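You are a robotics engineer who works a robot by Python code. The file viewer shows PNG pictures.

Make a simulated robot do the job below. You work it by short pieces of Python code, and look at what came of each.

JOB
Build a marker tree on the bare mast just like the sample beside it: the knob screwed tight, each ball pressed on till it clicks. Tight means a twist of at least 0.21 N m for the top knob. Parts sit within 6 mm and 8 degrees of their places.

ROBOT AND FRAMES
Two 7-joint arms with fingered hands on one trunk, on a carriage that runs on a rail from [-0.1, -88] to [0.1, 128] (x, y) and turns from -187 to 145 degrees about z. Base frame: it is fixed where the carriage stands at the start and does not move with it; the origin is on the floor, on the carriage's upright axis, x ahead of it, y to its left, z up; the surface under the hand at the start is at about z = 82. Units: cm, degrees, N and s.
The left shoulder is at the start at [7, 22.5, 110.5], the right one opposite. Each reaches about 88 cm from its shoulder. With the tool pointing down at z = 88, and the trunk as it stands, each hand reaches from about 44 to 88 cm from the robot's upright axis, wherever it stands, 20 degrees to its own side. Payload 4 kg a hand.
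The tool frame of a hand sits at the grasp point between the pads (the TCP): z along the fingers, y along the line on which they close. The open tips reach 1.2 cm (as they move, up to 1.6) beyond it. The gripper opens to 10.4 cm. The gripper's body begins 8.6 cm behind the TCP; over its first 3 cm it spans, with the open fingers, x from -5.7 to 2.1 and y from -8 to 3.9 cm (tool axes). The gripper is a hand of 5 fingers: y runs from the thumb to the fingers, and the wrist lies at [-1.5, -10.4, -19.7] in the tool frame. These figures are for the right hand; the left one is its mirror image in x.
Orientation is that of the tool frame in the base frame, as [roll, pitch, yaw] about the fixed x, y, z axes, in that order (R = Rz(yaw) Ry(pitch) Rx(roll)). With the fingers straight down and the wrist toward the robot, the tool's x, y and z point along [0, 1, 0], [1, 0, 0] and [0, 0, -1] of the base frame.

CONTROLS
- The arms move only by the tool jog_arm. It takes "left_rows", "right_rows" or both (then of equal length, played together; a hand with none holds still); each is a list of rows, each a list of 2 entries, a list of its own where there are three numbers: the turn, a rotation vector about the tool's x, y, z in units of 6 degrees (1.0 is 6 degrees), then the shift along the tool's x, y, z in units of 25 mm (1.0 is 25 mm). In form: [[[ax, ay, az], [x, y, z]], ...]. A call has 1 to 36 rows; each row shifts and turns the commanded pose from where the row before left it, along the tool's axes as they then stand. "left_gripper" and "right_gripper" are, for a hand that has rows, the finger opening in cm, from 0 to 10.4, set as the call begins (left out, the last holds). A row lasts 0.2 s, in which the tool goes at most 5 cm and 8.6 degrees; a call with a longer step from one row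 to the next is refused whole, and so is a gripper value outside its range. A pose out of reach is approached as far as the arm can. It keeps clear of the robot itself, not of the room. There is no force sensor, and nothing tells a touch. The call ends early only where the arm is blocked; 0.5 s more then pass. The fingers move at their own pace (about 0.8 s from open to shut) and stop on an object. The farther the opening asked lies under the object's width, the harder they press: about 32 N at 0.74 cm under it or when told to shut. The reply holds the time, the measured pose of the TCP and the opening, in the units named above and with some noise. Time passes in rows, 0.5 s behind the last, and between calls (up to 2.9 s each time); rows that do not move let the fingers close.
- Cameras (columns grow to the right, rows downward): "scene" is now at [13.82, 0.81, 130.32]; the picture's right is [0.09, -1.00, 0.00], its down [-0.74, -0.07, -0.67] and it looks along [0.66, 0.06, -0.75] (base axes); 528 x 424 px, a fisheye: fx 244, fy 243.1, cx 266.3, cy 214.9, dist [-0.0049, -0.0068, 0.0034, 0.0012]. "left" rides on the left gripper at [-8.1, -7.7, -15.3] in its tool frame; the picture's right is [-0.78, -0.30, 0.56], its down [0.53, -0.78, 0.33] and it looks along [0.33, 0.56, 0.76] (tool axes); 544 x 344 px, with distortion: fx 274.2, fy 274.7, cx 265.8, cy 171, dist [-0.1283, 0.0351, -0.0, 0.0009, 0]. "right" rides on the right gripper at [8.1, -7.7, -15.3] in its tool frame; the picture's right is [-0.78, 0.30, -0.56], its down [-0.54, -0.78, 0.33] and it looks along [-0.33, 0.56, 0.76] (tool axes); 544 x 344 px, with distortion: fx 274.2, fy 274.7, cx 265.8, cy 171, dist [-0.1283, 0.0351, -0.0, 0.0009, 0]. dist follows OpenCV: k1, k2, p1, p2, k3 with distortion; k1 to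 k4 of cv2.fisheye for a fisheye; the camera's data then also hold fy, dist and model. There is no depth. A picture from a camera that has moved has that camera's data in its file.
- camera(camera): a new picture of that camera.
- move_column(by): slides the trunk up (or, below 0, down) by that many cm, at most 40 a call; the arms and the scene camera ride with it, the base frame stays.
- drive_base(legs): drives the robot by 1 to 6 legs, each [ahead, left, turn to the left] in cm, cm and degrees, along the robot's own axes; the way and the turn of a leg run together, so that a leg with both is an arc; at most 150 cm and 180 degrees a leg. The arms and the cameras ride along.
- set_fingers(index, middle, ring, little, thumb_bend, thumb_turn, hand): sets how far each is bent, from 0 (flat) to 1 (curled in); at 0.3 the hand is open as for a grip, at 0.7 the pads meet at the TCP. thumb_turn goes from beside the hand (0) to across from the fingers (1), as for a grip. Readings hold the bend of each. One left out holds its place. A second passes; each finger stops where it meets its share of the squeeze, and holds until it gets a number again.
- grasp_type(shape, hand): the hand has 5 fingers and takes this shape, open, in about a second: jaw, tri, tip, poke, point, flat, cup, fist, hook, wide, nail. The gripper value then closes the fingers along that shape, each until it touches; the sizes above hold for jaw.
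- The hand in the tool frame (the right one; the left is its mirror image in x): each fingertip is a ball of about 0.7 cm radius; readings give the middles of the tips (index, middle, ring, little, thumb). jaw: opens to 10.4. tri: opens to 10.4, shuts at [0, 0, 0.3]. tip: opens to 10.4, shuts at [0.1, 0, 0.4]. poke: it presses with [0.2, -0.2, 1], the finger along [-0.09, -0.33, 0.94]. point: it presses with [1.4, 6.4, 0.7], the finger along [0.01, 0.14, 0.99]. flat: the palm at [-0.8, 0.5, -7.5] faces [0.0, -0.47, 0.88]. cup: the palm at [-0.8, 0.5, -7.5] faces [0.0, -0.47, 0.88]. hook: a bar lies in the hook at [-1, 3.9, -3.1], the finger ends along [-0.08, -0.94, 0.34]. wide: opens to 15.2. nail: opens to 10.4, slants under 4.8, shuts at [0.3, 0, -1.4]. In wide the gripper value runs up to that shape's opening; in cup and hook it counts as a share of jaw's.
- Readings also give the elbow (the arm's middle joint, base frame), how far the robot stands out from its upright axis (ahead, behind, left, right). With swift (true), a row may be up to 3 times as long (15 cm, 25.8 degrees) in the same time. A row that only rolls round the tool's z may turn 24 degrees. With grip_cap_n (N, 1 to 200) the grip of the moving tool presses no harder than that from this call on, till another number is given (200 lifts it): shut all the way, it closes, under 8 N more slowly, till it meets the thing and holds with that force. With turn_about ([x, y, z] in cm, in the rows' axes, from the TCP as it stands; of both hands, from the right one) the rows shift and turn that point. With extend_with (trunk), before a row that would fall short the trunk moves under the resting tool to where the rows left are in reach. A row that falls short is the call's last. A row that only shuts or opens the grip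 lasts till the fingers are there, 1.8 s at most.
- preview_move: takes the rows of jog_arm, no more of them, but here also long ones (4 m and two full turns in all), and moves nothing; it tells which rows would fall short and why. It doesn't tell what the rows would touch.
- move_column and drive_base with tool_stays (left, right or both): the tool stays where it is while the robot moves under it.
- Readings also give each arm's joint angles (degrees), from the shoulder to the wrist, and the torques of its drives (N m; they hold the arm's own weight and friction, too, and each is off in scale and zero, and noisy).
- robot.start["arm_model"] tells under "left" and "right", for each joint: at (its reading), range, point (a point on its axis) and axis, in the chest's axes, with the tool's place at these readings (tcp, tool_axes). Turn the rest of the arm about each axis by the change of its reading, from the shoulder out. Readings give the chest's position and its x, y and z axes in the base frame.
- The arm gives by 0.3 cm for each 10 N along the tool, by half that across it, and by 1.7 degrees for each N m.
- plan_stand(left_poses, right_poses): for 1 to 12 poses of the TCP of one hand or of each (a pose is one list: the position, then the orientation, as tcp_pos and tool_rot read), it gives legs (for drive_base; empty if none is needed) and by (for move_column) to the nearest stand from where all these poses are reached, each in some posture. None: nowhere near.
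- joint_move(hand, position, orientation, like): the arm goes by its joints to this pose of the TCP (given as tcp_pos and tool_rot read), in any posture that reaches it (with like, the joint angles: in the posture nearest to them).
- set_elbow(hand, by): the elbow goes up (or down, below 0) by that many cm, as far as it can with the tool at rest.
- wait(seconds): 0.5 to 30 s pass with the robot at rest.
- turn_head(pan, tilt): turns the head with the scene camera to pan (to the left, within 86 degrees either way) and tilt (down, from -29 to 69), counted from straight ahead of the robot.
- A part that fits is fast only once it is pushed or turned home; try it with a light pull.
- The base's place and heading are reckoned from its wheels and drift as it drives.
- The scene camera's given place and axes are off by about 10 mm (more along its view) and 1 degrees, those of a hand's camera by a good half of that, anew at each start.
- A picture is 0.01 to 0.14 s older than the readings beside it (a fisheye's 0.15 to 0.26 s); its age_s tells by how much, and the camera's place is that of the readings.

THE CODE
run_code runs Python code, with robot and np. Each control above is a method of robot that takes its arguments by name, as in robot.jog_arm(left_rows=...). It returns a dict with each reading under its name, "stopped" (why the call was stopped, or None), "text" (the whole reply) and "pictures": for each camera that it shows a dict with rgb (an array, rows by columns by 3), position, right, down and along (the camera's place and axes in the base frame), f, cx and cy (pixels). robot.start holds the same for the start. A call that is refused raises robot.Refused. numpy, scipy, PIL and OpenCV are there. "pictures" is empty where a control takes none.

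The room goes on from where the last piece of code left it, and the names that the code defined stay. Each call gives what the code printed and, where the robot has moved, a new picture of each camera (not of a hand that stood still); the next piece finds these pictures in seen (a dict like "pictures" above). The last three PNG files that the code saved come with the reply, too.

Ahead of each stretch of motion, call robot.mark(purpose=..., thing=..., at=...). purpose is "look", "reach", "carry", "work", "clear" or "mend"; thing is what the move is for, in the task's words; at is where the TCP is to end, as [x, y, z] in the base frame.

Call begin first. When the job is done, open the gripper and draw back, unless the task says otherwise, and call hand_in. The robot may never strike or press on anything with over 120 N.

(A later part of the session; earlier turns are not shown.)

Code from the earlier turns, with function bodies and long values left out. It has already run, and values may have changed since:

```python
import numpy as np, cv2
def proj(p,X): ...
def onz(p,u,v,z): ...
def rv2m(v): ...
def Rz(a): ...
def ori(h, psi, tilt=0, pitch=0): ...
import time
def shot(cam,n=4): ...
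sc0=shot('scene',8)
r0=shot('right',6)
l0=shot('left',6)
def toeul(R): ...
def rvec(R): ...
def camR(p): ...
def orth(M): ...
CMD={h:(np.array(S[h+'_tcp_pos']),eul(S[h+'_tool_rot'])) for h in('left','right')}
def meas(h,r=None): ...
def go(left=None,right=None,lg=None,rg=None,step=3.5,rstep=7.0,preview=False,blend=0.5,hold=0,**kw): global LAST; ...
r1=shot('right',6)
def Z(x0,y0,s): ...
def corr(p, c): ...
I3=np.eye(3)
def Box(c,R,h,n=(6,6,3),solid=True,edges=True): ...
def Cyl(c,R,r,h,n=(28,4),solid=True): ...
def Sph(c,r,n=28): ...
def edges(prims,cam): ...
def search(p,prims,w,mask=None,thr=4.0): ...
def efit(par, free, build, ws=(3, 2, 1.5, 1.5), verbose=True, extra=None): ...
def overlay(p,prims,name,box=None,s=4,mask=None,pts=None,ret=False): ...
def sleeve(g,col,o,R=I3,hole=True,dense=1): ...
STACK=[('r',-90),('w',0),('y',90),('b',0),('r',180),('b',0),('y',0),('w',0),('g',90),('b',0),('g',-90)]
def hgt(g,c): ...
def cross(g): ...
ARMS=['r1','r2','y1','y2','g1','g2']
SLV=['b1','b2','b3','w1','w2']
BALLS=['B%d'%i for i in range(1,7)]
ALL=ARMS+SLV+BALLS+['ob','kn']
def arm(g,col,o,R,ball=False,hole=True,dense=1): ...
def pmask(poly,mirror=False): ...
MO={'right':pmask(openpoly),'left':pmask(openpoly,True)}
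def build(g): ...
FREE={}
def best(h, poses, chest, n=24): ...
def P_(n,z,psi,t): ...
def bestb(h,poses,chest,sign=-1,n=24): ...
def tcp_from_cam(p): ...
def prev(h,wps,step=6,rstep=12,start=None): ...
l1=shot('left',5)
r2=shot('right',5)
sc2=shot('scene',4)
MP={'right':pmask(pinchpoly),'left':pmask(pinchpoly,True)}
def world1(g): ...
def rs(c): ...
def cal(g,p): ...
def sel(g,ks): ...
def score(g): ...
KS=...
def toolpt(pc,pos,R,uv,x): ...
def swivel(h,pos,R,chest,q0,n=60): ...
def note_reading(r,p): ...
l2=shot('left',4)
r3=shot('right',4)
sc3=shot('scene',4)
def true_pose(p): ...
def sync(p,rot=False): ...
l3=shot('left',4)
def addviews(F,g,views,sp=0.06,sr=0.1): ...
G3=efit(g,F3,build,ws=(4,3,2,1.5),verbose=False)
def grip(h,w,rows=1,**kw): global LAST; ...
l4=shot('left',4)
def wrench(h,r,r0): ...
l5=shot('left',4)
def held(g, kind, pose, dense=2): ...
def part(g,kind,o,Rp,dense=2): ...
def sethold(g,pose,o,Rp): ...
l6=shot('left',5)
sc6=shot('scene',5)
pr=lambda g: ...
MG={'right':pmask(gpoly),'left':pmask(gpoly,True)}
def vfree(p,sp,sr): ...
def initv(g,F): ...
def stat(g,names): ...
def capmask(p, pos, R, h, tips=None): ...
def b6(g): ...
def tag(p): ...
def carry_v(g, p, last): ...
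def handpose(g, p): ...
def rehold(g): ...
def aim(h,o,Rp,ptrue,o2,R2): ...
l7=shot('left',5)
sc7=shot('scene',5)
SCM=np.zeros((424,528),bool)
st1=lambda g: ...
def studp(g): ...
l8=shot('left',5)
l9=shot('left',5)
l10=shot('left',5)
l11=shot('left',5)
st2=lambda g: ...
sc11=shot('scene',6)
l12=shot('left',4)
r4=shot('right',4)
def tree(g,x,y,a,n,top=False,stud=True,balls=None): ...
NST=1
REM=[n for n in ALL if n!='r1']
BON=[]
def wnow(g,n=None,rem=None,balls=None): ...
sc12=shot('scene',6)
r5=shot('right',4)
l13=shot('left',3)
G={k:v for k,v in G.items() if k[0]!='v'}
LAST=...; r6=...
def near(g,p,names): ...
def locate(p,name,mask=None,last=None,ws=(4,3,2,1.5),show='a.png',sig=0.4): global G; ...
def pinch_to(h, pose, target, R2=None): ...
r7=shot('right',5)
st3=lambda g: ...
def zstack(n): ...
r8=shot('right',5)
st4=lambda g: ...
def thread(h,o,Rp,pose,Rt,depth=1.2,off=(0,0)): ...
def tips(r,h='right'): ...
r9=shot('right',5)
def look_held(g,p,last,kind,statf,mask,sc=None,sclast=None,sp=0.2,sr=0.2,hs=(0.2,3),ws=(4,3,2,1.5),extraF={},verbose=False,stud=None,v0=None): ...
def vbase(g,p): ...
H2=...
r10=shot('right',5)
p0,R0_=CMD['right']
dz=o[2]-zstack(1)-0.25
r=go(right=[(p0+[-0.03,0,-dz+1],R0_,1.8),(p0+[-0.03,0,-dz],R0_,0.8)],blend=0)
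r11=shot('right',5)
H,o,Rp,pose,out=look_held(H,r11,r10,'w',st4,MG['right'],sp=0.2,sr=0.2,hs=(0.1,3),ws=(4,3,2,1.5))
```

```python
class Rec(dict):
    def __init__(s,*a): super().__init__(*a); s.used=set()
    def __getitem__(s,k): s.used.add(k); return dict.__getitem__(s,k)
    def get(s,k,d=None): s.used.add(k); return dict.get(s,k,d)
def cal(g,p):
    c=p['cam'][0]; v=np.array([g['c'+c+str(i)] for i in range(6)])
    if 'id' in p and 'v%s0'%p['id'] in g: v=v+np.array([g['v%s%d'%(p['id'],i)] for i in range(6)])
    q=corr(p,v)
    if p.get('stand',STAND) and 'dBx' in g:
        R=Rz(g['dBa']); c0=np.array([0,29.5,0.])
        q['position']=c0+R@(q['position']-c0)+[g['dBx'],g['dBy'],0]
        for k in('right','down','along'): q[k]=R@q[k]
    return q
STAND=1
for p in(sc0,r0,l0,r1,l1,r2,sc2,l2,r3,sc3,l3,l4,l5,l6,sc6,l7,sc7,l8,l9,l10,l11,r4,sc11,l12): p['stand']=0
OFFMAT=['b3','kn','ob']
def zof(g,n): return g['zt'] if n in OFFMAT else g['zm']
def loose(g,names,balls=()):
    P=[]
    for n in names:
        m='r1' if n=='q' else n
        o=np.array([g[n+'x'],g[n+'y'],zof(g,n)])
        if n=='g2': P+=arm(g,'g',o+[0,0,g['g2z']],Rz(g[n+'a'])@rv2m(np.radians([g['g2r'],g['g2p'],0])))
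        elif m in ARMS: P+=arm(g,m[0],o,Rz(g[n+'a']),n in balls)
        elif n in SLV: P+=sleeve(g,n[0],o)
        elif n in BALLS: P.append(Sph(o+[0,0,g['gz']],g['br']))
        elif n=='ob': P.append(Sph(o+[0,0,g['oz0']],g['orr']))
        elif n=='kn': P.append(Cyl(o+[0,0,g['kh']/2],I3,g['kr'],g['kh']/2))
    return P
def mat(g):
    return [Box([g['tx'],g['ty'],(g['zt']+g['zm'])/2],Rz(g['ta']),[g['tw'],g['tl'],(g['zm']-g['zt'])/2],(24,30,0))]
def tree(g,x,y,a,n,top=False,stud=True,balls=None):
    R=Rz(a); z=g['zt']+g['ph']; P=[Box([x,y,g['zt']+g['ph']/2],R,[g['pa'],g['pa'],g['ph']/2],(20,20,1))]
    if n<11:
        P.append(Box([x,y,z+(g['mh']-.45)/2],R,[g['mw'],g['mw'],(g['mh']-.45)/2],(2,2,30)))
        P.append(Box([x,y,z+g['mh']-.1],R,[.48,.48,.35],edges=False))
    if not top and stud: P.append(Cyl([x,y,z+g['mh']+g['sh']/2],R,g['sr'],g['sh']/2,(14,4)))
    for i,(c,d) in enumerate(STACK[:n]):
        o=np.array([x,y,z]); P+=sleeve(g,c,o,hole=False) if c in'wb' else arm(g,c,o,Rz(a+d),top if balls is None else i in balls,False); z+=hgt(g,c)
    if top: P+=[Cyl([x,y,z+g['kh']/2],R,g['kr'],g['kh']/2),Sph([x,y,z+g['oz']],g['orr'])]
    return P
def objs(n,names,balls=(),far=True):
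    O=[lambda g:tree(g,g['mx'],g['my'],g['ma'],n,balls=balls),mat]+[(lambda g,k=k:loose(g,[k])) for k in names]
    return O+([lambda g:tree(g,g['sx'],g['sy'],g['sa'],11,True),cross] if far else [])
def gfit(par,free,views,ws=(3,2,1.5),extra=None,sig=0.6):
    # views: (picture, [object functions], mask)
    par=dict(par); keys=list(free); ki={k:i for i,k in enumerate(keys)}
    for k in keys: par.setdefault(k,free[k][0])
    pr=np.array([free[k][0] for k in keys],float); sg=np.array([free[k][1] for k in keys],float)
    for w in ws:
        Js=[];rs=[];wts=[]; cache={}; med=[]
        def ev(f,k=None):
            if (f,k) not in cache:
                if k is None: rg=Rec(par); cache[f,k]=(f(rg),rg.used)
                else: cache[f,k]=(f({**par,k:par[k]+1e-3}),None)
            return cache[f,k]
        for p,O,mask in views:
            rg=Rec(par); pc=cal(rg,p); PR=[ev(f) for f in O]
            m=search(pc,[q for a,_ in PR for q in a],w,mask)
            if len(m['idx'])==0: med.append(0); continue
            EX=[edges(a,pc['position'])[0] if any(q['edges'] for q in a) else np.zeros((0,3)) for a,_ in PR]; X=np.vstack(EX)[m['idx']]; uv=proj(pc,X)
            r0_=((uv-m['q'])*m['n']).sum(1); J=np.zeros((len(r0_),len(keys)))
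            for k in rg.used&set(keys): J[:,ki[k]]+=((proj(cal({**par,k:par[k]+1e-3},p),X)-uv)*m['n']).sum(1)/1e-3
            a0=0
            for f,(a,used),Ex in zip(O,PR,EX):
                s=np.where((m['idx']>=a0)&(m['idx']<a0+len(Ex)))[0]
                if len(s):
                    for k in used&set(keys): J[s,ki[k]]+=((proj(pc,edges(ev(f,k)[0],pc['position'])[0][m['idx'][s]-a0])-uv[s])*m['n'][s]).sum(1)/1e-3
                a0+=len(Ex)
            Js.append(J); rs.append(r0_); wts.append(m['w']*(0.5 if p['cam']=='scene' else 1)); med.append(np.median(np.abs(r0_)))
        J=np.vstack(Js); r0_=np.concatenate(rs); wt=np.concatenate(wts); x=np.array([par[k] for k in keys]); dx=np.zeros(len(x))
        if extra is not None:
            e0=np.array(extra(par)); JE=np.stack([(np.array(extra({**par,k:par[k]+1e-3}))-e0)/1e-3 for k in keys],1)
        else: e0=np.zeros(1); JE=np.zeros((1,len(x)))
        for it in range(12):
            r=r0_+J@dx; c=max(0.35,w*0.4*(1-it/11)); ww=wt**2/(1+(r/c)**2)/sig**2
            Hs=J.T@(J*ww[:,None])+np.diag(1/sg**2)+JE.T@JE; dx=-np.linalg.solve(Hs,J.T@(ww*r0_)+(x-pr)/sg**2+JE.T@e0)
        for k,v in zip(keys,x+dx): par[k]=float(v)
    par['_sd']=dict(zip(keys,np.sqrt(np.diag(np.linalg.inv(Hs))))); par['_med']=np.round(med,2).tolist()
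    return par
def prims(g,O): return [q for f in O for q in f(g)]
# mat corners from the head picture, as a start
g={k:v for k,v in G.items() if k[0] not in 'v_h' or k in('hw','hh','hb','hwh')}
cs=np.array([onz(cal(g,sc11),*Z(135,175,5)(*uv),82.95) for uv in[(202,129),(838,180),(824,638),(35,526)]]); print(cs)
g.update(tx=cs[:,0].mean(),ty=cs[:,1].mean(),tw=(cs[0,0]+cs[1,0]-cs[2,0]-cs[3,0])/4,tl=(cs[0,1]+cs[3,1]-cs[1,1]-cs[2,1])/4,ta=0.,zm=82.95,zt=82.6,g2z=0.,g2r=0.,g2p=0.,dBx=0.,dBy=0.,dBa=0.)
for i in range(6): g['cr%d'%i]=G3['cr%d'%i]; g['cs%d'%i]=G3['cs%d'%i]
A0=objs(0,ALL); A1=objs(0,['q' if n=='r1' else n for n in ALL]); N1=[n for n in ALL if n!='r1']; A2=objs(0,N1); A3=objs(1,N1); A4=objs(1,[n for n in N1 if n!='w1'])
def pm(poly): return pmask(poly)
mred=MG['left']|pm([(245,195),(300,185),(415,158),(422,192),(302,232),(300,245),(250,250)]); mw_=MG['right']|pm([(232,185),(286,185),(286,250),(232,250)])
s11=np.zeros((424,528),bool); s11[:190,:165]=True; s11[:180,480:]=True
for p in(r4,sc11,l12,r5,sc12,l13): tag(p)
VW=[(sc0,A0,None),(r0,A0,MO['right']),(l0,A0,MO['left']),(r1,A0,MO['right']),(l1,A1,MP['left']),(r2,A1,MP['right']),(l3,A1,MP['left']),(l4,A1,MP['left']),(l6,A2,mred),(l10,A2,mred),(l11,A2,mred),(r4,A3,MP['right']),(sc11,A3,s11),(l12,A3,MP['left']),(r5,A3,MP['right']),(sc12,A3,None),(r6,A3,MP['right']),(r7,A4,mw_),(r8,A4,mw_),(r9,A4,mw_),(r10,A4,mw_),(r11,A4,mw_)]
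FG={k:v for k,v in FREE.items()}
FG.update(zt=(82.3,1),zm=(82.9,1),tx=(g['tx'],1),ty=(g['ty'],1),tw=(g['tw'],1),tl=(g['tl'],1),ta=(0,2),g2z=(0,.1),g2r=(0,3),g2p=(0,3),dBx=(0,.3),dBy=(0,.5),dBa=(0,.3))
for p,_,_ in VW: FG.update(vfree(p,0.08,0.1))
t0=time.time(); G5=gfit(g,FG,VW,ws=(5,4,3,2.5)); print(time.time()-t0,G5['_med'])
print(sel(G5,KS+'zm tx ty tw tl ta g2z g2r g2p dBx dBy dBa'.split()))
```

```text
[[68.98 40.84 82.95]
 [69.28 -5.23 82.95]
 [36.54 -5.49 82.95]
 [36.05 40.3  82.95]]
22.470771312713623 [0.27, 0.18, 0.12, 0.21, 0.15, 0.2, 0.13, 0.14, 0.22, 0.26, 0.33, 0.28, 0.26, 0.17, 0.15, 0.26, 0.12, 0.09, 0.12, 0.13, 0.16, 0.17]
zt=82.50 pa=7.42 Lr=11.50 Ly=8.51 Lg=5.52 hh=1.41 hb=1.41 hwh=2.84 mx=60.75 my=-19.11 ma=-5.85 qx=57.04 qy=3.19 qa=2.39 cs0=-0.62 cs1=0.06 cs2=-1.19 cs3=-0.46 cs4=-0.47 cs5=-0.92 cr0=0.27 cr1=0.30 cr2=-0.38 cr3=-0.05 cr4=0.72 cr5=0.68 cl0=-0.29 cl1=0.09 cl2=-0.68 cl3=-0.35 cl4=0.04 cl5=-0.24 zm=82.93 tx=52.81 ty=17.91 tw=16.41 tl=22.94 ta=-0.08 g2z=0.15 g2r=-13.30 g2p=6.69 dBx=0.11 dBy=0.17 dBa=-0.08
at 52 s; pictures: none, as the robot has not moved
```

```python
FG.update(g2z=(0,.3),g2r=(-10,10),g2p=(6,6),zt=(82.4,1))
G6=gfit(G5,FG,VW,ws=(3,2.5,2,1.5,1.5)); print(G6['_med'])
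print(sel(G6,KS+'zm tx ty tw tl ta g2x g2y g2a g2z g2r g2p dBx dBy dBa ph mw mh sr sh ow so si hw bw bh b0 br bz gz kr kh oz orr'.split()))
for p,_,_ in VW: print(p['id'],vbase(G6,p))
overlay(cal(G6,r11),prims(G6,A4),'a.png',(0,0,400,344),3.4,mw_); overlay(cal(G6,r9),prims(G6,A4)+studp(G6),'b.png',(0,130,340,344),4)
```

```text
[0.25, 0.18, 0.11, 0.19, 0.15, 0.19, 0.12, 0.14, 0.22, 0.24, 0.28, 0.25, 0.23, 0.16, 0.14, 0.23, 0.12, 0.09, 0.11, 0.12, 0.14, 0.16]
zt=82.50 pa=7.42 Lr=11.50 Ly=8.51 Lg=5.52 hh=1.41 hb=1.41 hwh=2.84 mx=60.75 my=-19.11 ma=-5.86 qx=57.04 qy=3.19 qa=2.38 cs0=-0.63 cs1=0.08 cs2=-1.20 cs3=-0.45 cs4=-0.46 cs5=-0.92 cr0=0.28 cr1=0.30 cr2=-0.39 cr3=-0.05 cr4=0.72 cr5=0.68 cl0=-0.29 cl1=0.09 cl2=-0.68 cl3=-0.34 cl4=0.04 cl5=-0.23 zm=82.93 tx=52.81 ty=17.91 tw=16.41 tl=22.94 ta=-0.09 g2x=59.30 g2y=-4.62 g2a=-153.24 g2z=0.16 g2r=-13.47 g2p=6.87 dBx=0.12 dBy=0.18 dBa=-0.08 ph=1.30 mw=0.58 mh=18.16 sr=0.30 sh=1.38 ow=0.62 so=1.44 si=0.86 hw=1.48 bw=0.68 bh=0.93 b0=0.05 br=1.19 bz=2.79 gz=1.19 kr=1.44 kh=1.42 oz=3.87 orr=1.58
sc0 [ 0.04 -0.09 -0.01  0.03 -0.01 -0.06]
r0 [ 0.08  0.05  0.05 -0.01 -0.09  0.02]
l0 [-0.    0.07 -0.02  0.02 -0.02  0.01]
r1 [-0.    0.07 -0.03 -0.01 -0.02 -0.05]
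l1 [-0.01 -0.01  0.04 -0.01  0.09 -0.02]
r2 [-0.01  0.12  0.07  0.03 -0.09  0.12]
l3 [-0.06 -0.14  0.03 -0.04  0.05 -0.04]
l4 [-0.09  0.05 -0.06 -0.01 -0.01  0.05]
l6 [-0.03 -0.02  0.16 -0.18  0.01 -0.04]
p5_ [ 0.06 -0.05 -0.02 -0.01  0.01  0.01]
p6_ [-0.02 -0.06  0.03  0.06 -0.03  0.01]
p13_ [-0.04  0.02 -0.    0.01  0.    0.02]
p14_ [ 0.01 -0.05 -0.01  0.01 -0.   -0.05]
p15_ [ 0.06 -0.04 -0.11 -0.03 -0.01  0.04]
p16_ [-0.03 -0.01  0.02  0.01  0.1  -0.11]
p17_ [-0.06  0.14  0.03 -0.05  0.02  0.14]
p7_ [ 0.03  0.02  0.02  0.04  0.03 -0.03]
p8_ [-0.03 -0.1  -0.11 -0.05  0.09  0.06]
p9_ [-0.01 -0.   -0.04  0.05 -0.02 -0.04]
p10_ [ 0.05 -0.   -0.08  0.02 -0.05 -0.04]
p11_ [ 0.02 -0.09  0.04 -0.07 -0.02 -0.02]
p12_ [ 0.05  0.04  0.   -0.03  0.02  0.04]
at 52 s; pictures: a.png, b.png
```

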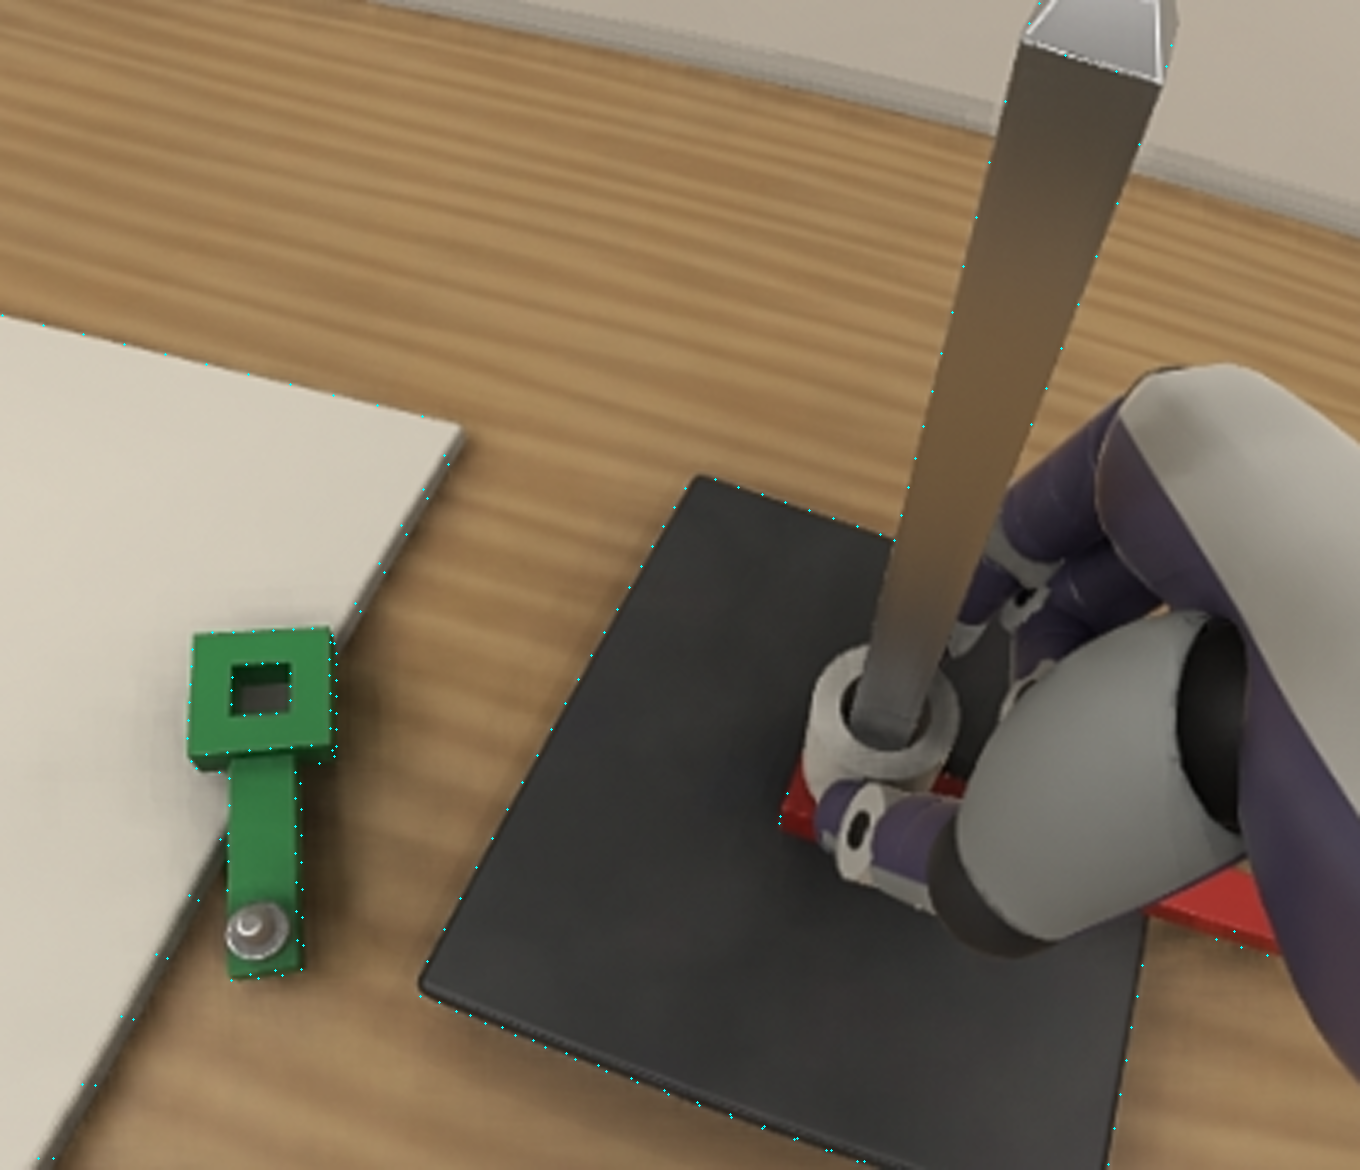

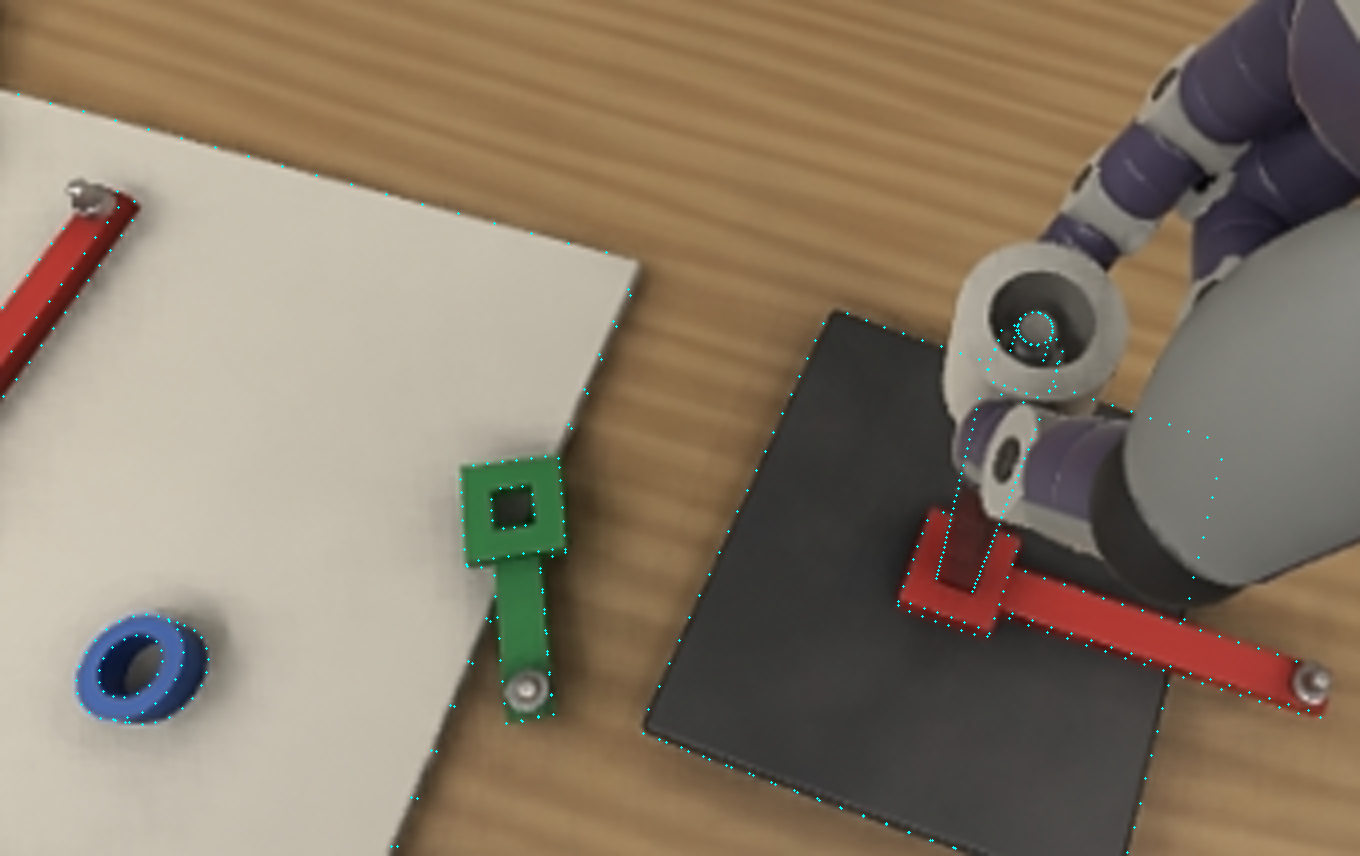

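```python
G=dict(G6); G['so']=1.46; G['si']=0.89
M=np.array([G['mx'],G['my'],0]); zsh=G['zt']+G['ph']+G['mh']; ztop=zsh+G['sh']
def handpose(g,p):
    c=p['cam'][0]; c0=corr(p,np.array([g['c'+c+str(i)] for i in range(6)])); cl=cal(g,p); dR=camR(cl)@camR(c0).T; pos,R=tcp_from_cam(p)
    return cl['position']+dR@(pos-c0['position']),dR@R
def near(g,p,names):
    pc=cal(g,p); out=[]
    for n in names:
        X=np.array([g[n+'x'],g[n+'y'],g['zt']+1]); u,v=proj(pc,X)[0]; d=X-pc['position']
        if -40<u<580 and -40<v<380 and d@pc['along']/np.linalg.norm(d)>0.55: out.append(n)
    return out
def nowobjs(g,p): return objs(NST,near(g,p,REM),tuple(BON))
def look(p,kind=None,mask=None,hs=(0.15,3),ws=(3,2,1.5),extraF={},sp=0.1,sr=0.1,g0=None,O=None):
    global G
    g=dict(G if g0 is None else g0); tag(p); F=vfree(p,sp,sr); initv(g,F); F.update(extraF)
    O=nowobjs(g,p) if O is None else O
    if kind:
        F.update({'h%d'%i:(0,hs[0] if i<3 else hs[1]) for i in range(6 if kind in 'ryg' else 5 if kind in 'wbk' else 3)})
        O=O+[lambda g:part(g,kind,*held(g,kind,handpose(g,p)))]
    g=gfit(g,F,[(p,O,MG['right'] if mask is None else mask)],ws); pose=handpose(g,p); out=(cal(g,p),prims(g,O)); hc=pose[0]-tcp_from_cam(p)[0]
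    G=g
    if kind:
        dh=np.array([g['h%d'%i] for i in range(6)]); rehold(g); o,Rp=held(g,kind,pose)
        print('part',o,toeul(Rp),'off mast',o[:2]-[g['mx'],g['my']],'slip',dh,'corr',hc,g['_med'])
        return o,Rp,pose,out
    print('corr',hc,g['_med']); return None,None,pose,out
sethold(G,handpose(G,r7),np.array([G['w1x'],G['w1y'],G['zm']]),I3)
o,Rp,pose,out=look(r7,'w',hs=(0.25,1),ws=(4,3,2,1.5)); print('centre in tool',G['_ho']+G['_hR']@[0,0,1.6],G['zm'])
o,Rp,pose,out=look(r11,'w'); print(zstack(1))
tp_=[Sph(pose[0]+pose[1]@np.array(t),0.7) for t in tips(LAST)]
overlay(out[0],out[1]+tp_,'a.png',(215,165,315,285),8)
```

```text
part [51.48 20.63 82.84] [-0.2   0.19  0.  ] off mast [-9.26 39.74] slip [ 0.05 -0.09 -0.09 -0.2   0.2   0.  ] corr [ 0.05  0.   -0.13] [0.09]
centre in tool [-0.02  0.02  0.31] 82.93315071608059
part [ 60.75 -19.12  85.62] [-0.1   0.46  3.97] off mast [ 0.01 -0.01] slip [ 0.01  0.01  0.11 -0.04  0.41  0.  ] corr [ 0.09  0.14 -0.  ] [0.13]
85.2006308511947
at 52 s; pictures: a.png
```

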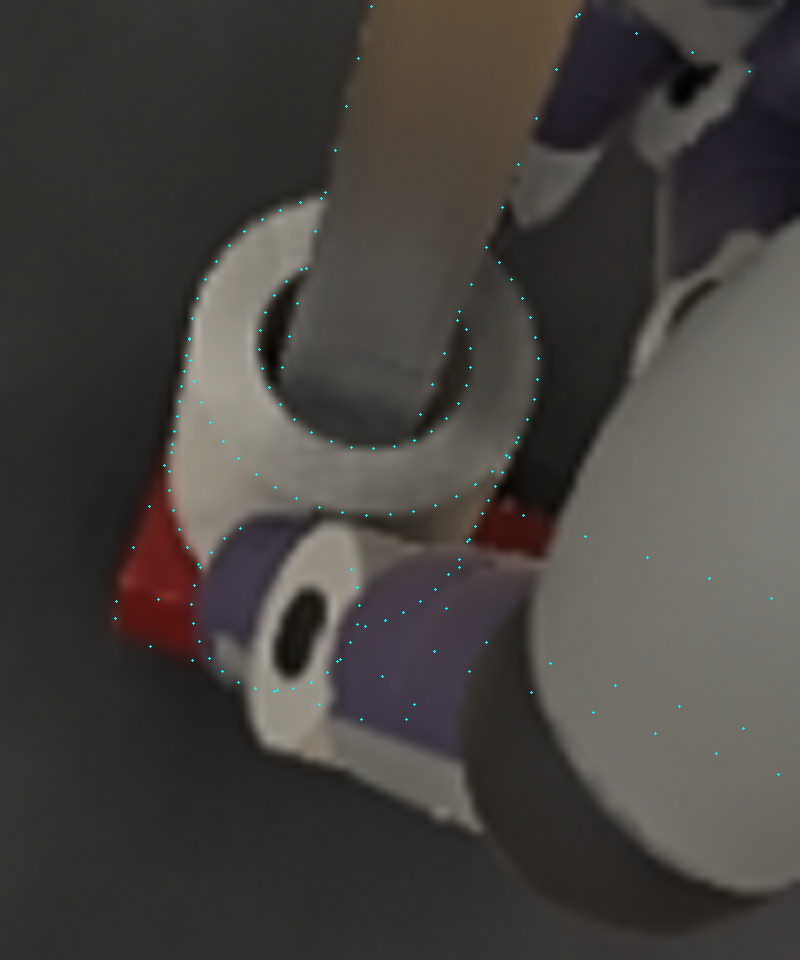

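```python
PCR=np.array([0.0,0.02,0.33])
def release(dz,w=4.5):
    p0,R0_=CMD['right']; return go(right=[(p0-[0,0,dz],R0_)],rg=w,hold=1)
def gpose(n,psi,tilt,hz,off=0.0):
    R=ori('right',psi,tilt); c=np.array([G[n+'x']-G['dBx'],G[n+'y']-G['dBy'],zof(G,n)+hz])
    if n in ARMS: c=c+Rz(G[n+'a'])@[off,0,0]
    return c-R@PCR,R,c+[G['dBx'],G['dBy'],0]
def away(zt_=106.0):
    # back out of the mast's way, on the little finger's side, and rise past its tip
    p0,R0_=CMD['right']; d=-R0_[:,0].copy(); d[2]=0; d/=np.linalg.norm(d)
    return [(p0+d*1.5+[0,0,2.5],R0_,2.0),(np.r_[(p0+d*2.0)[:2],max(zt_,p0[2]+4)],R0_,4.2)]
r=release(0.28); NST=2
pg,Rg,c=gpose('y1',G['y1a']-90,28,0.9,0.2)
robot.mark(purpose='reach',thing='yellow arm',at=pg.tolist())
wps=away()+[(np.array([61,-9,107.]),ori('right',-18,27),4.2),(pg+[0,-3,8],Rg,4.2),(pg+[0,0,2.6],Rg,2.5)]
prev('right',wps+[(pg,Rg)],4,8)
r=go(right=wps)
r12=shot('right',5); sc14=shot('scene',4)
def locate(p,name,mask=None,ws=(4,3,2,1.5),show='a.png',sig=0.4):
    old=dict(G); F={name+'x':(G[name+'x'],sig),name+'y':(G[name+'y'],sig)}
    if name in ARMS: F[name+'a']=(G[name+'a'],2)
    mask=MP['right'] if mask is None else mask
    _,_,pose,out=look(p,None,mask,ws=ws,extraF=F); print(name,'moved',np.array([G[k]-old[k] for k in F]))
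    if show: overlay(out[0],out[1],show,(100,100,380,344),3.5,mask)
    return pose
pose=locate(r12,'y1')
overlay(cal(G,sc14),prims(G,objs(NST,REM)),'b.png',(380,180,500,290),7)
```

```text
right t 52.6 tcp [ 60.62 -19.18  87.18] err [0.03 0.17 0.07] rot err [-0.08  0.04  0.26] open 4.3 q [72.9, 67.6, -101.2, 62.5, 141.8, -31.2, -24.0]
21 every row is in reach
right fingertips at the last pose, as now bent (base frame): [[66.9, 20.2, 83.8], [62.3, 21.3, 88.5], [60.5, 20.6, 88.5], [59.4, 20.0, 88.4], [63.9, 25.3, 83.9]]
right t 57.1 tcp [65.26 22.71 86.79] err [0.03 0.12 0.07] rot err [-0.18  0.13  0.24] open 4.52 q [79.3, 16.4, -108.9, 83.8, 36.5, -80.6, 153.9]
corr [0.07 0.1  0.07] [0.22]
y1 moved [-0.02  0.05 -0.11]
at 57 s; pictures: scene, right, a.png, b.png
```

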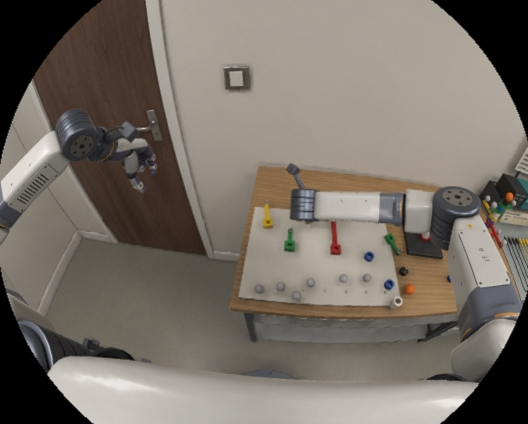

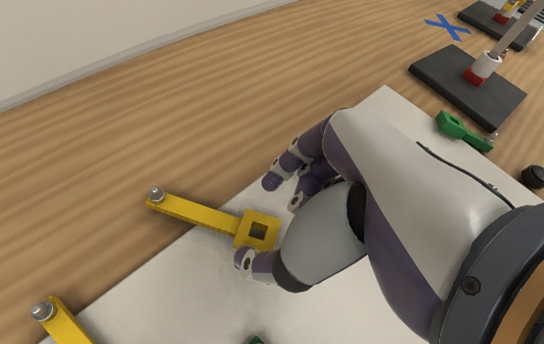

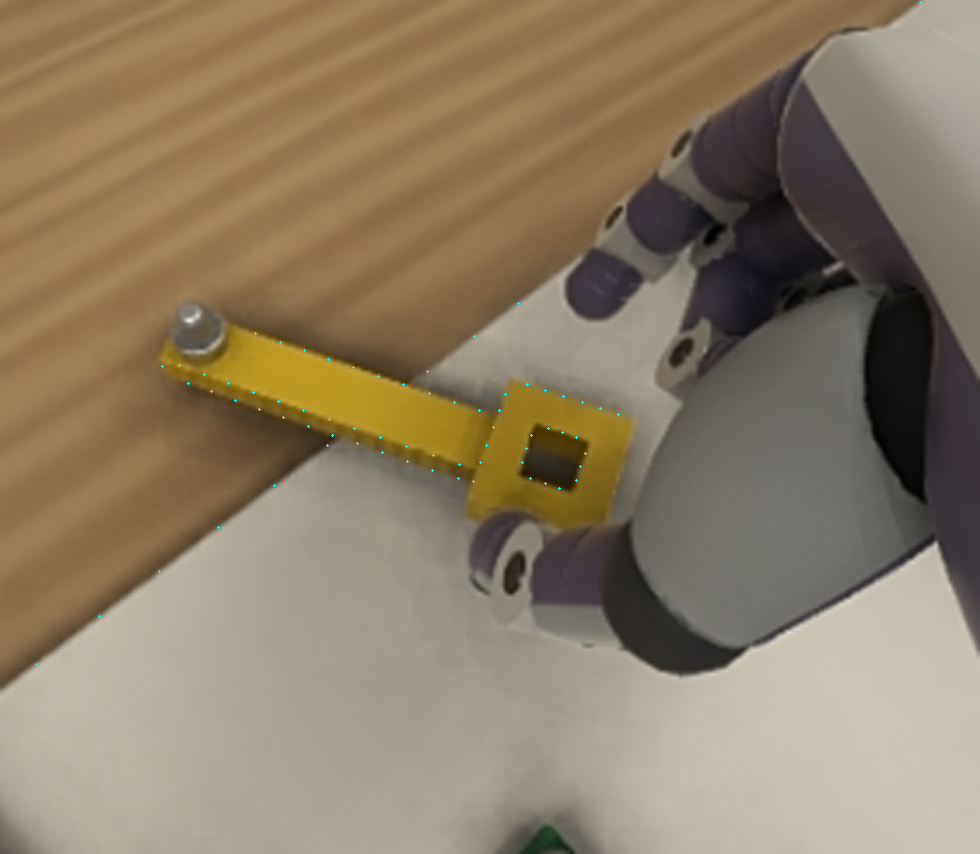

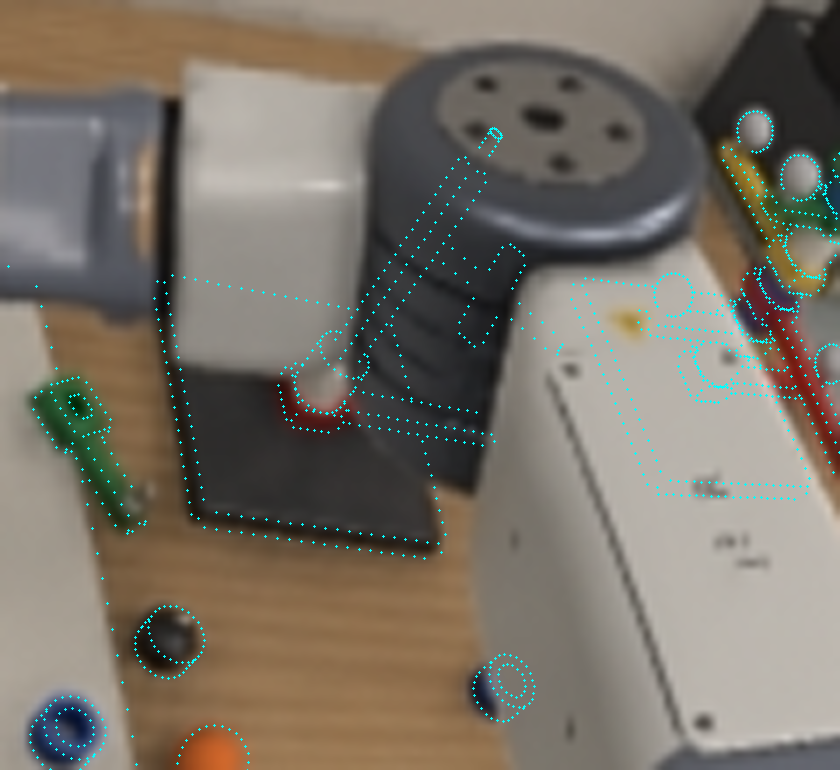

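```python
def pick(n,pose,psi,tilt,hz,off=0.0,cap=28,Rn=None):
    global G
    _,Rg,c=gpose(n,psi,tilt,hz,off)
    tp,tR=pinch_to('right',pose,c,Rg if Rn is None else Rn)
    r=go(right=[(tp,tR)],step=1.4); e=meas('right')[0]-CMD['right'][0]; print('tips',tips(r),r['right_joint torques'])
    r=grip('right',0,grip_cap_n=cap)
    p=tag(shot('right',5)); REM.remove(n)
    R=Rz(G[n+'a']) if n in ARMS else I3; o=np.array([G[n+'x'],G[n+'y'],zof(G,n)])
    if n=='g2': R=R@rv2m(np.radians([G['g2r'],G['g2p'],0])); o=o+[0,0,G['g2z']]
    sethold(G,handpose(G,p),o,R)
    return p
r13=pick('y1',pose,G['y1a']-90,28,0.9,0.2)
o,Rp,pose,out=look(r13,'y',hs=(0.2,2),ws=(4,3,2,1.5)); print('hub centre in tool',G['_ho']+G['_hR']@[0,0,0.9])
overlay(out[0],out[1],'a.png',(120,150,330,290),5,MG['right'])
ok=1.8<LAST['right_opening']<3.2 and G['_med'][0]<0.35
def tomast(o,Rp,pose,Rt,via,thing,hover=1.0):
    tp,tR=aim('right',o,Rp,pose[0],M+[0,0,ztop+hover],Rt)
    robot.mark(purpose='carry',thing=thing,at=(tp-[0,0,ztop+hover-zstack(NST)]).tolist())
    p0,R0_=CMD['right']
    return go(right=[(p0+[0,0,3],R0_,2.0)]+via(tp,tR)+[(tp,tR,2.2)])
if ok:
    Rt=Rz(G['ma']+90)
    r=tomast(o,Rp,pose,Rt,lambda tp,tR:[(tp+[0,9,1.2],Rz(-10)@tR,4.0)],'yellow arm')
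    r14=shot('right',5); o,Rp,pose,out=look(r14,'y',hs=(0.15,5),ws=(6,4,3,2,1.5))
    overlay(out[0],out[1],'b.png',(100,130,360,344),5,MG['right'])
```

```text
right t 58.0 tcp [65.1  22.75 84.15] err [0.03 0.11 0.03] rot err [ 0.19 -0.18  0.02] open 4.52 q [77.2, 15.6, -110.6, 81.7, 34.5, -78.3, 156.2]
tips [[0.03, 2.9, 0.43], [-0.05, -3.08, 0.23]] [19.79, -0.81, 5.45, 0.64, -0.88, -0.2, -0.21]
right t 59.4 tcp [65.11 22.75 84.17] err [0.04 0.11 0.05] rot err [ 0.15 -0.09  0.02] open 2.59 q [77.2, 15.6, -110.6, 81.8, 34.5, -78.4, 156.2]
[[0.09, 1.57, 0.36], [0.01, -2.21, 0.3]]
part [65.23 23.   83.08] [-1.83  0.35 29.84] off mast [ 4.48 42.12] slip [ 0.03  0.21  0.22 -1.71  0.32  0.61] corr [ 0.11  0.11 -0.07] [0.19]
hub centre in tool [ 0.01 -0.25  0.08]
right t 63.3 tcp [ 60.78 -19.44 105.37] err [ 0.02 -0.1   0.  ] rot err [-0.07 -0.08  0.12] open 2.07 q [103.2, 73.8, -108.9, 70.8, 123.5, -49.5, 1.0]
part [ 60.67 -19.32 104.29] [ 0.8   3.22 82.31] off mast [-0.08 -0.21] slip [-0.06 -0.02  0.01  0.83  3.01 -2.01] corr [ 0.05  0.1  -0.14] [0.13]
at 63 s; pictures: scene, right, a.png, b.png
```

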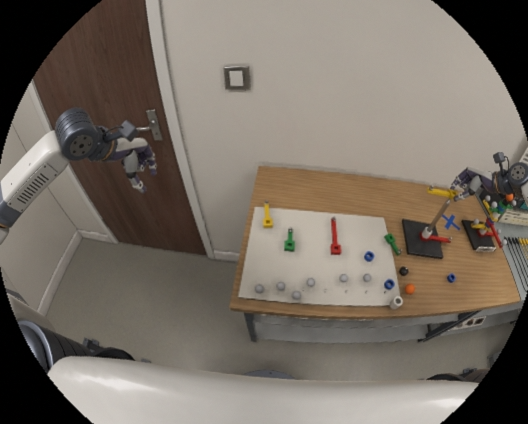

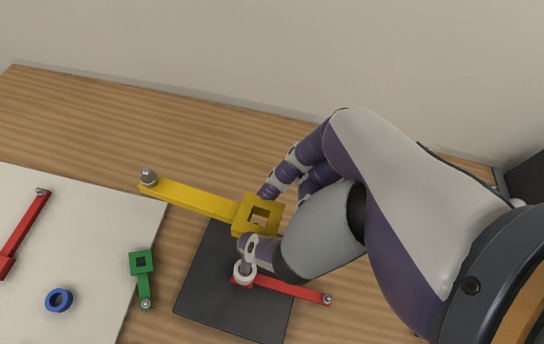

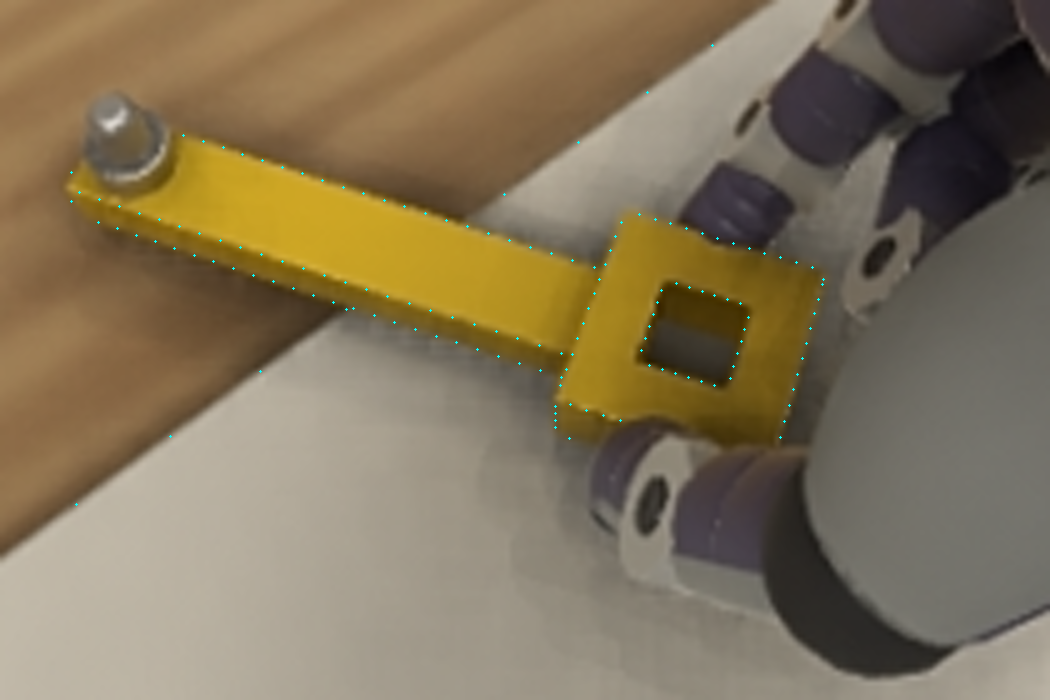

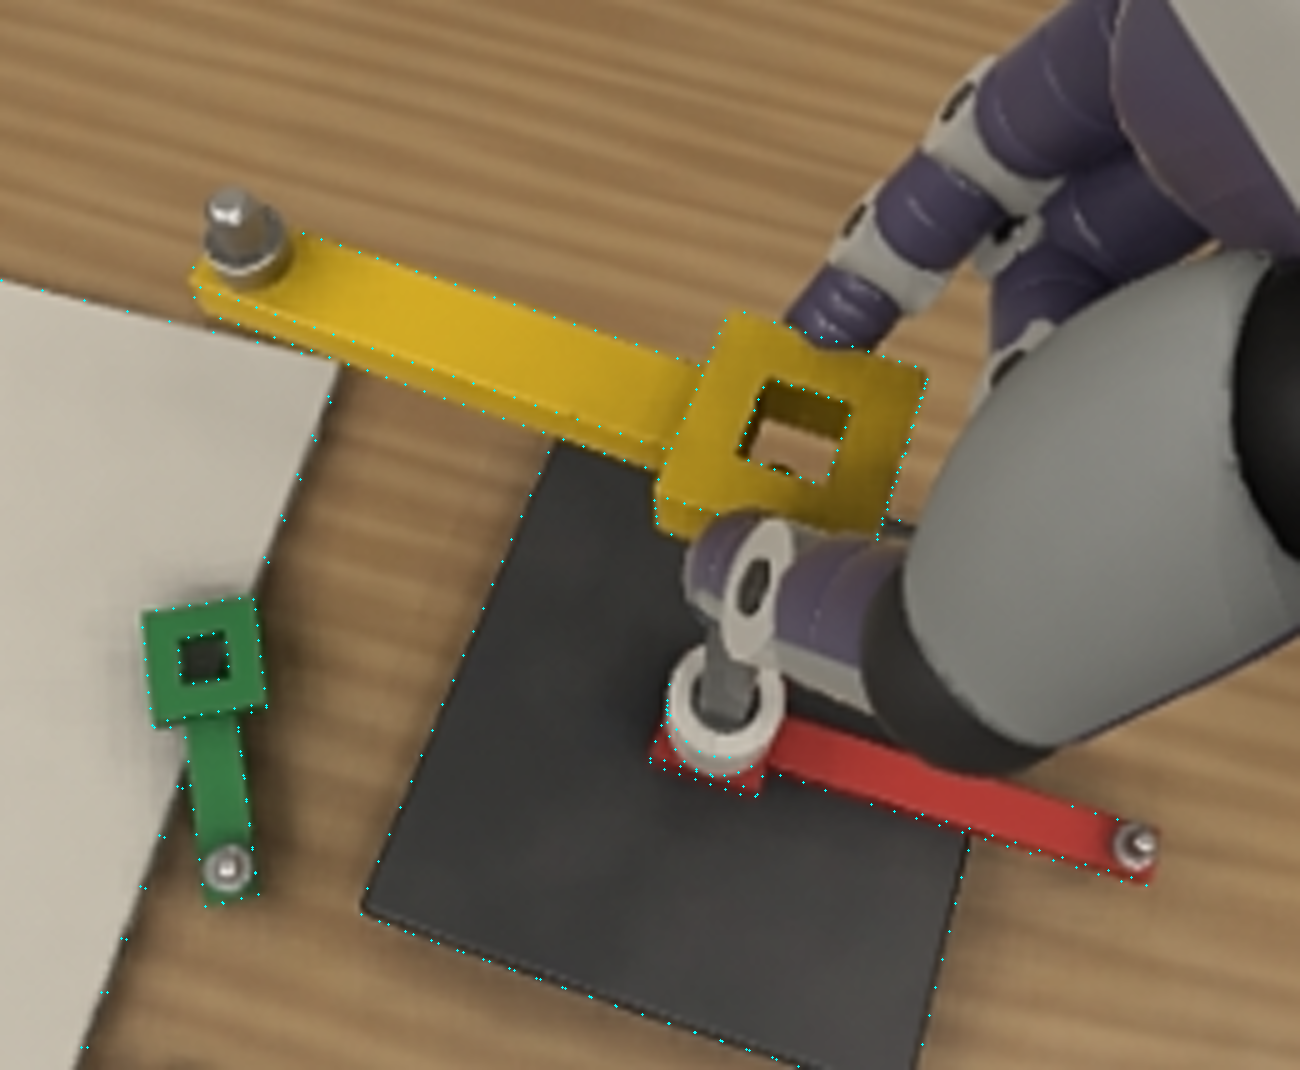

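```python
print(LAST['right_joint torques'])
r=thread('right',o,Rp,pose,Rt@rv2m(np.radians([0,-0.5,0])),1.3,(-0.04,0)); print(r['right_joint torques'],tips(r))
r15=shot('right',5); o,Rp,pose,out=look(r15,'y',hs=(0.15,4),ws=(4,3,2,1.5)); print(zsh)
overlay(out[0],studp(G)+part(G,'y',o,Rp),'a.png',(215,165,315,265),8)
```

```text
[13.84, -3.66, 6.92, 0.0, 0.55, 0.62, -0.18]
right t 64.9 tcp [ 60.85 -19.12 102.43] err [0.07 0.06 0.69] rot err [ 0.28 -0.55 -0.11] open 2.07 q [95.0, 73.1, -105.8, 67.1, 133.9, -47.1, -9.1]
[8.67, -1.48, 3.38, 0.35, -0.62, -0.07, -0.41] [[0.0, 1.61, 0.36], [0.23, -2.08, 0.29]]
part [ 60.78 -19.1  101.34] [-0.02  8.88 83.41] off mast [0.03 0.01] slip [-0.12 -0.04  0.03  0.52  9.75 -0.51] corr [-0.09 -0.   -0.14] [0.13]
101.95768361215195
at 65 s; pictures: scene, right, a.png
```

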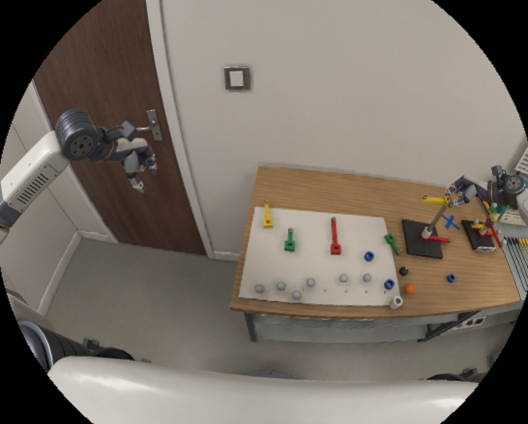

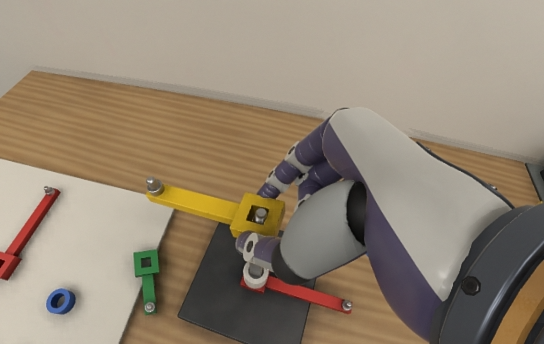

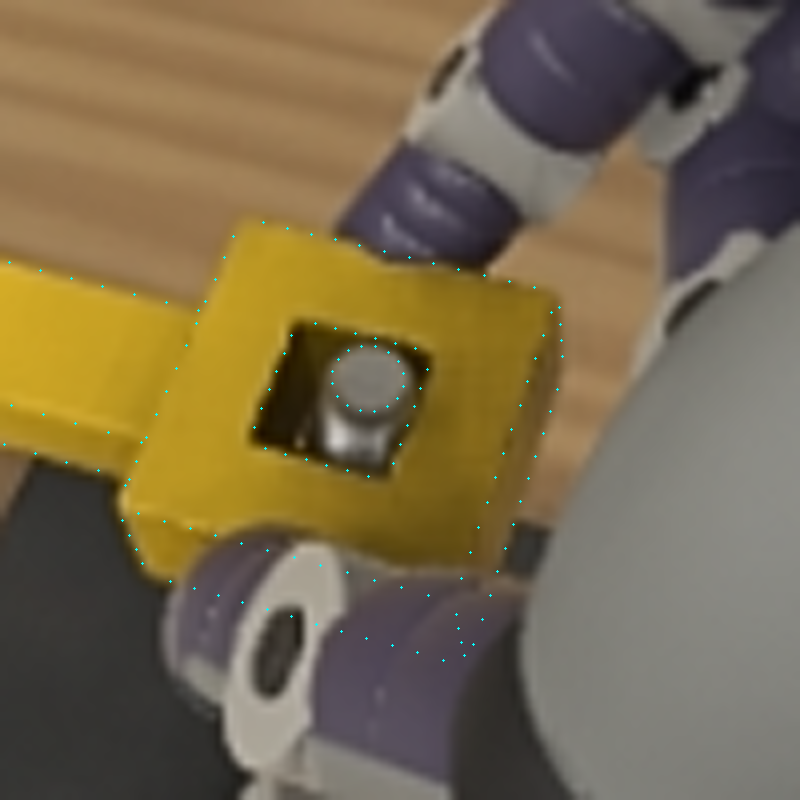

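```python
robot.mark(purpose='mend',thing='yellow arm',at=(CMD['right'][0]+[0,-0.17,0.62]).tolist())
p0,R0_=CMD['right']
r=go(right=[(p0+[0,0,0.58],R0_,0.6),(p0+[-0.02,-0.18,0.62],R0_,0.2)],blend=0); print(r['right_joint torques'],tips(r))
r16=shot('right',5); o,Rp,pose,out=look(r16,'y',hs=(0.15,5),ws=(5,4,3,2,1.5)); print('pinch off mast',(pose[0]+pose[1]@PCR-M))
overlay(out[0],studp(G)+part(G,'y',o,Rp),'a.png',(215,165,315,265),8)
```

```text
right t 65.7 tcp [ 60.76 -19.41 102.61] err [ 0.   -0.05  0.25] rot err [ 0.2  -0.29  0.05] open 2.03 q [95.5, 73.3, -105.7, 67.5, 133.2, -47.5, -8.4]
[12.02, -0.83, 5.46, -0.6, 0.33, 0.13, -0.37] [[0.0, 1.61, 0.36], [0.12, -2.06, 0.24]]
part [ 60.76 -19.11 101.46] [ 0.28  2.82 83.6 ] off mast [ 0.01 -0.  ] slip [ 0.08  0.01 -0.    0.01 -6.15  0.14] corr [ 0.07  0.03 -0.04] [0.13]
pinch off mast [  0.22   0.15 102.11]
at 66 s; pictures: scene, a.png
```

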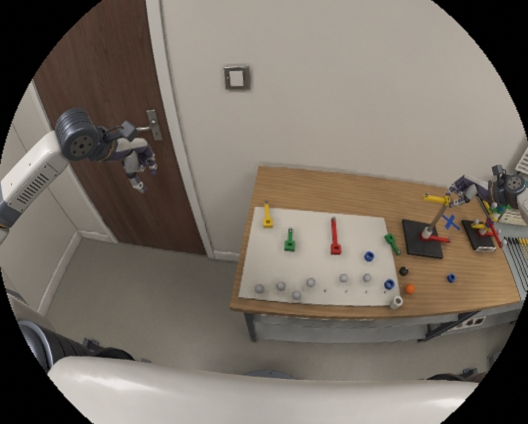

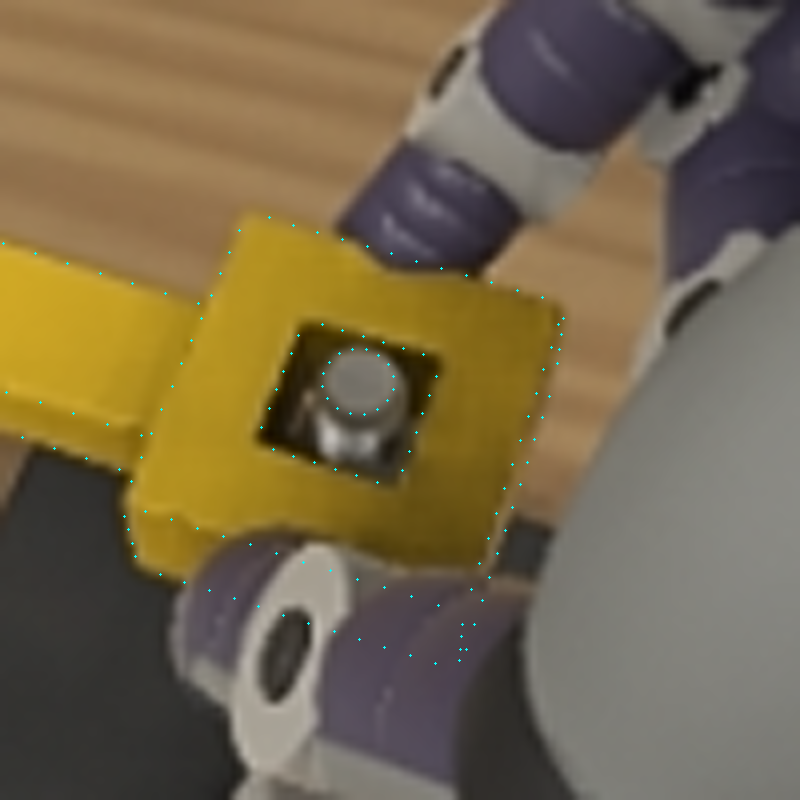

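```python
p0,R0_=CMD['right']
r=go(right=[(p0+[0,-0.08,0.1],R0_,0.15),(p0+[0,-0.08,-0.45],R0_,0.25)],blend=0); print(r['right_joint torques'],tips(r))
r17=shot('right',5); o,Rp,pose,out=look(r17,'y',hs=(0.15,5),ws=(5,4,3,2,1.5)); print('pinch off mast',(pose[0]+pose[1]@PCR-M))
overlay(out[0],studp(G)+part(G,'y',o,Rp),'a.png',(215,165,315,265),8)
```

```text
right t 66.9 tcp [ 60.9  -19.29 102.01] err [0.14 0.15 0.1 ] rot err [ 0.31 -0.22 -0.09] open 2.09 q [94.7, 73.3, -105.5, 67.3, 133.7, -47.2, -9.0]
[11.6, -0.23, 5.56, -0.98, 0.17, 0.07, -0.43] [[0.15, 1.73, 0.38], [-0.01, -2.11, 0.22]]
part [ 60.75 -19.16 101.01] [-0.64 -0.67 85.49] off mast [-0.   -0.05] slip [ 0.02 -0.03  0.03 -1.06 -3.39  1.94] corr [ 0.14  0.14 -0.13] [0.14]
pinch off mast [  0.17   0.09 101.64]
at 67 s; pictures: scene, right, a.png
```

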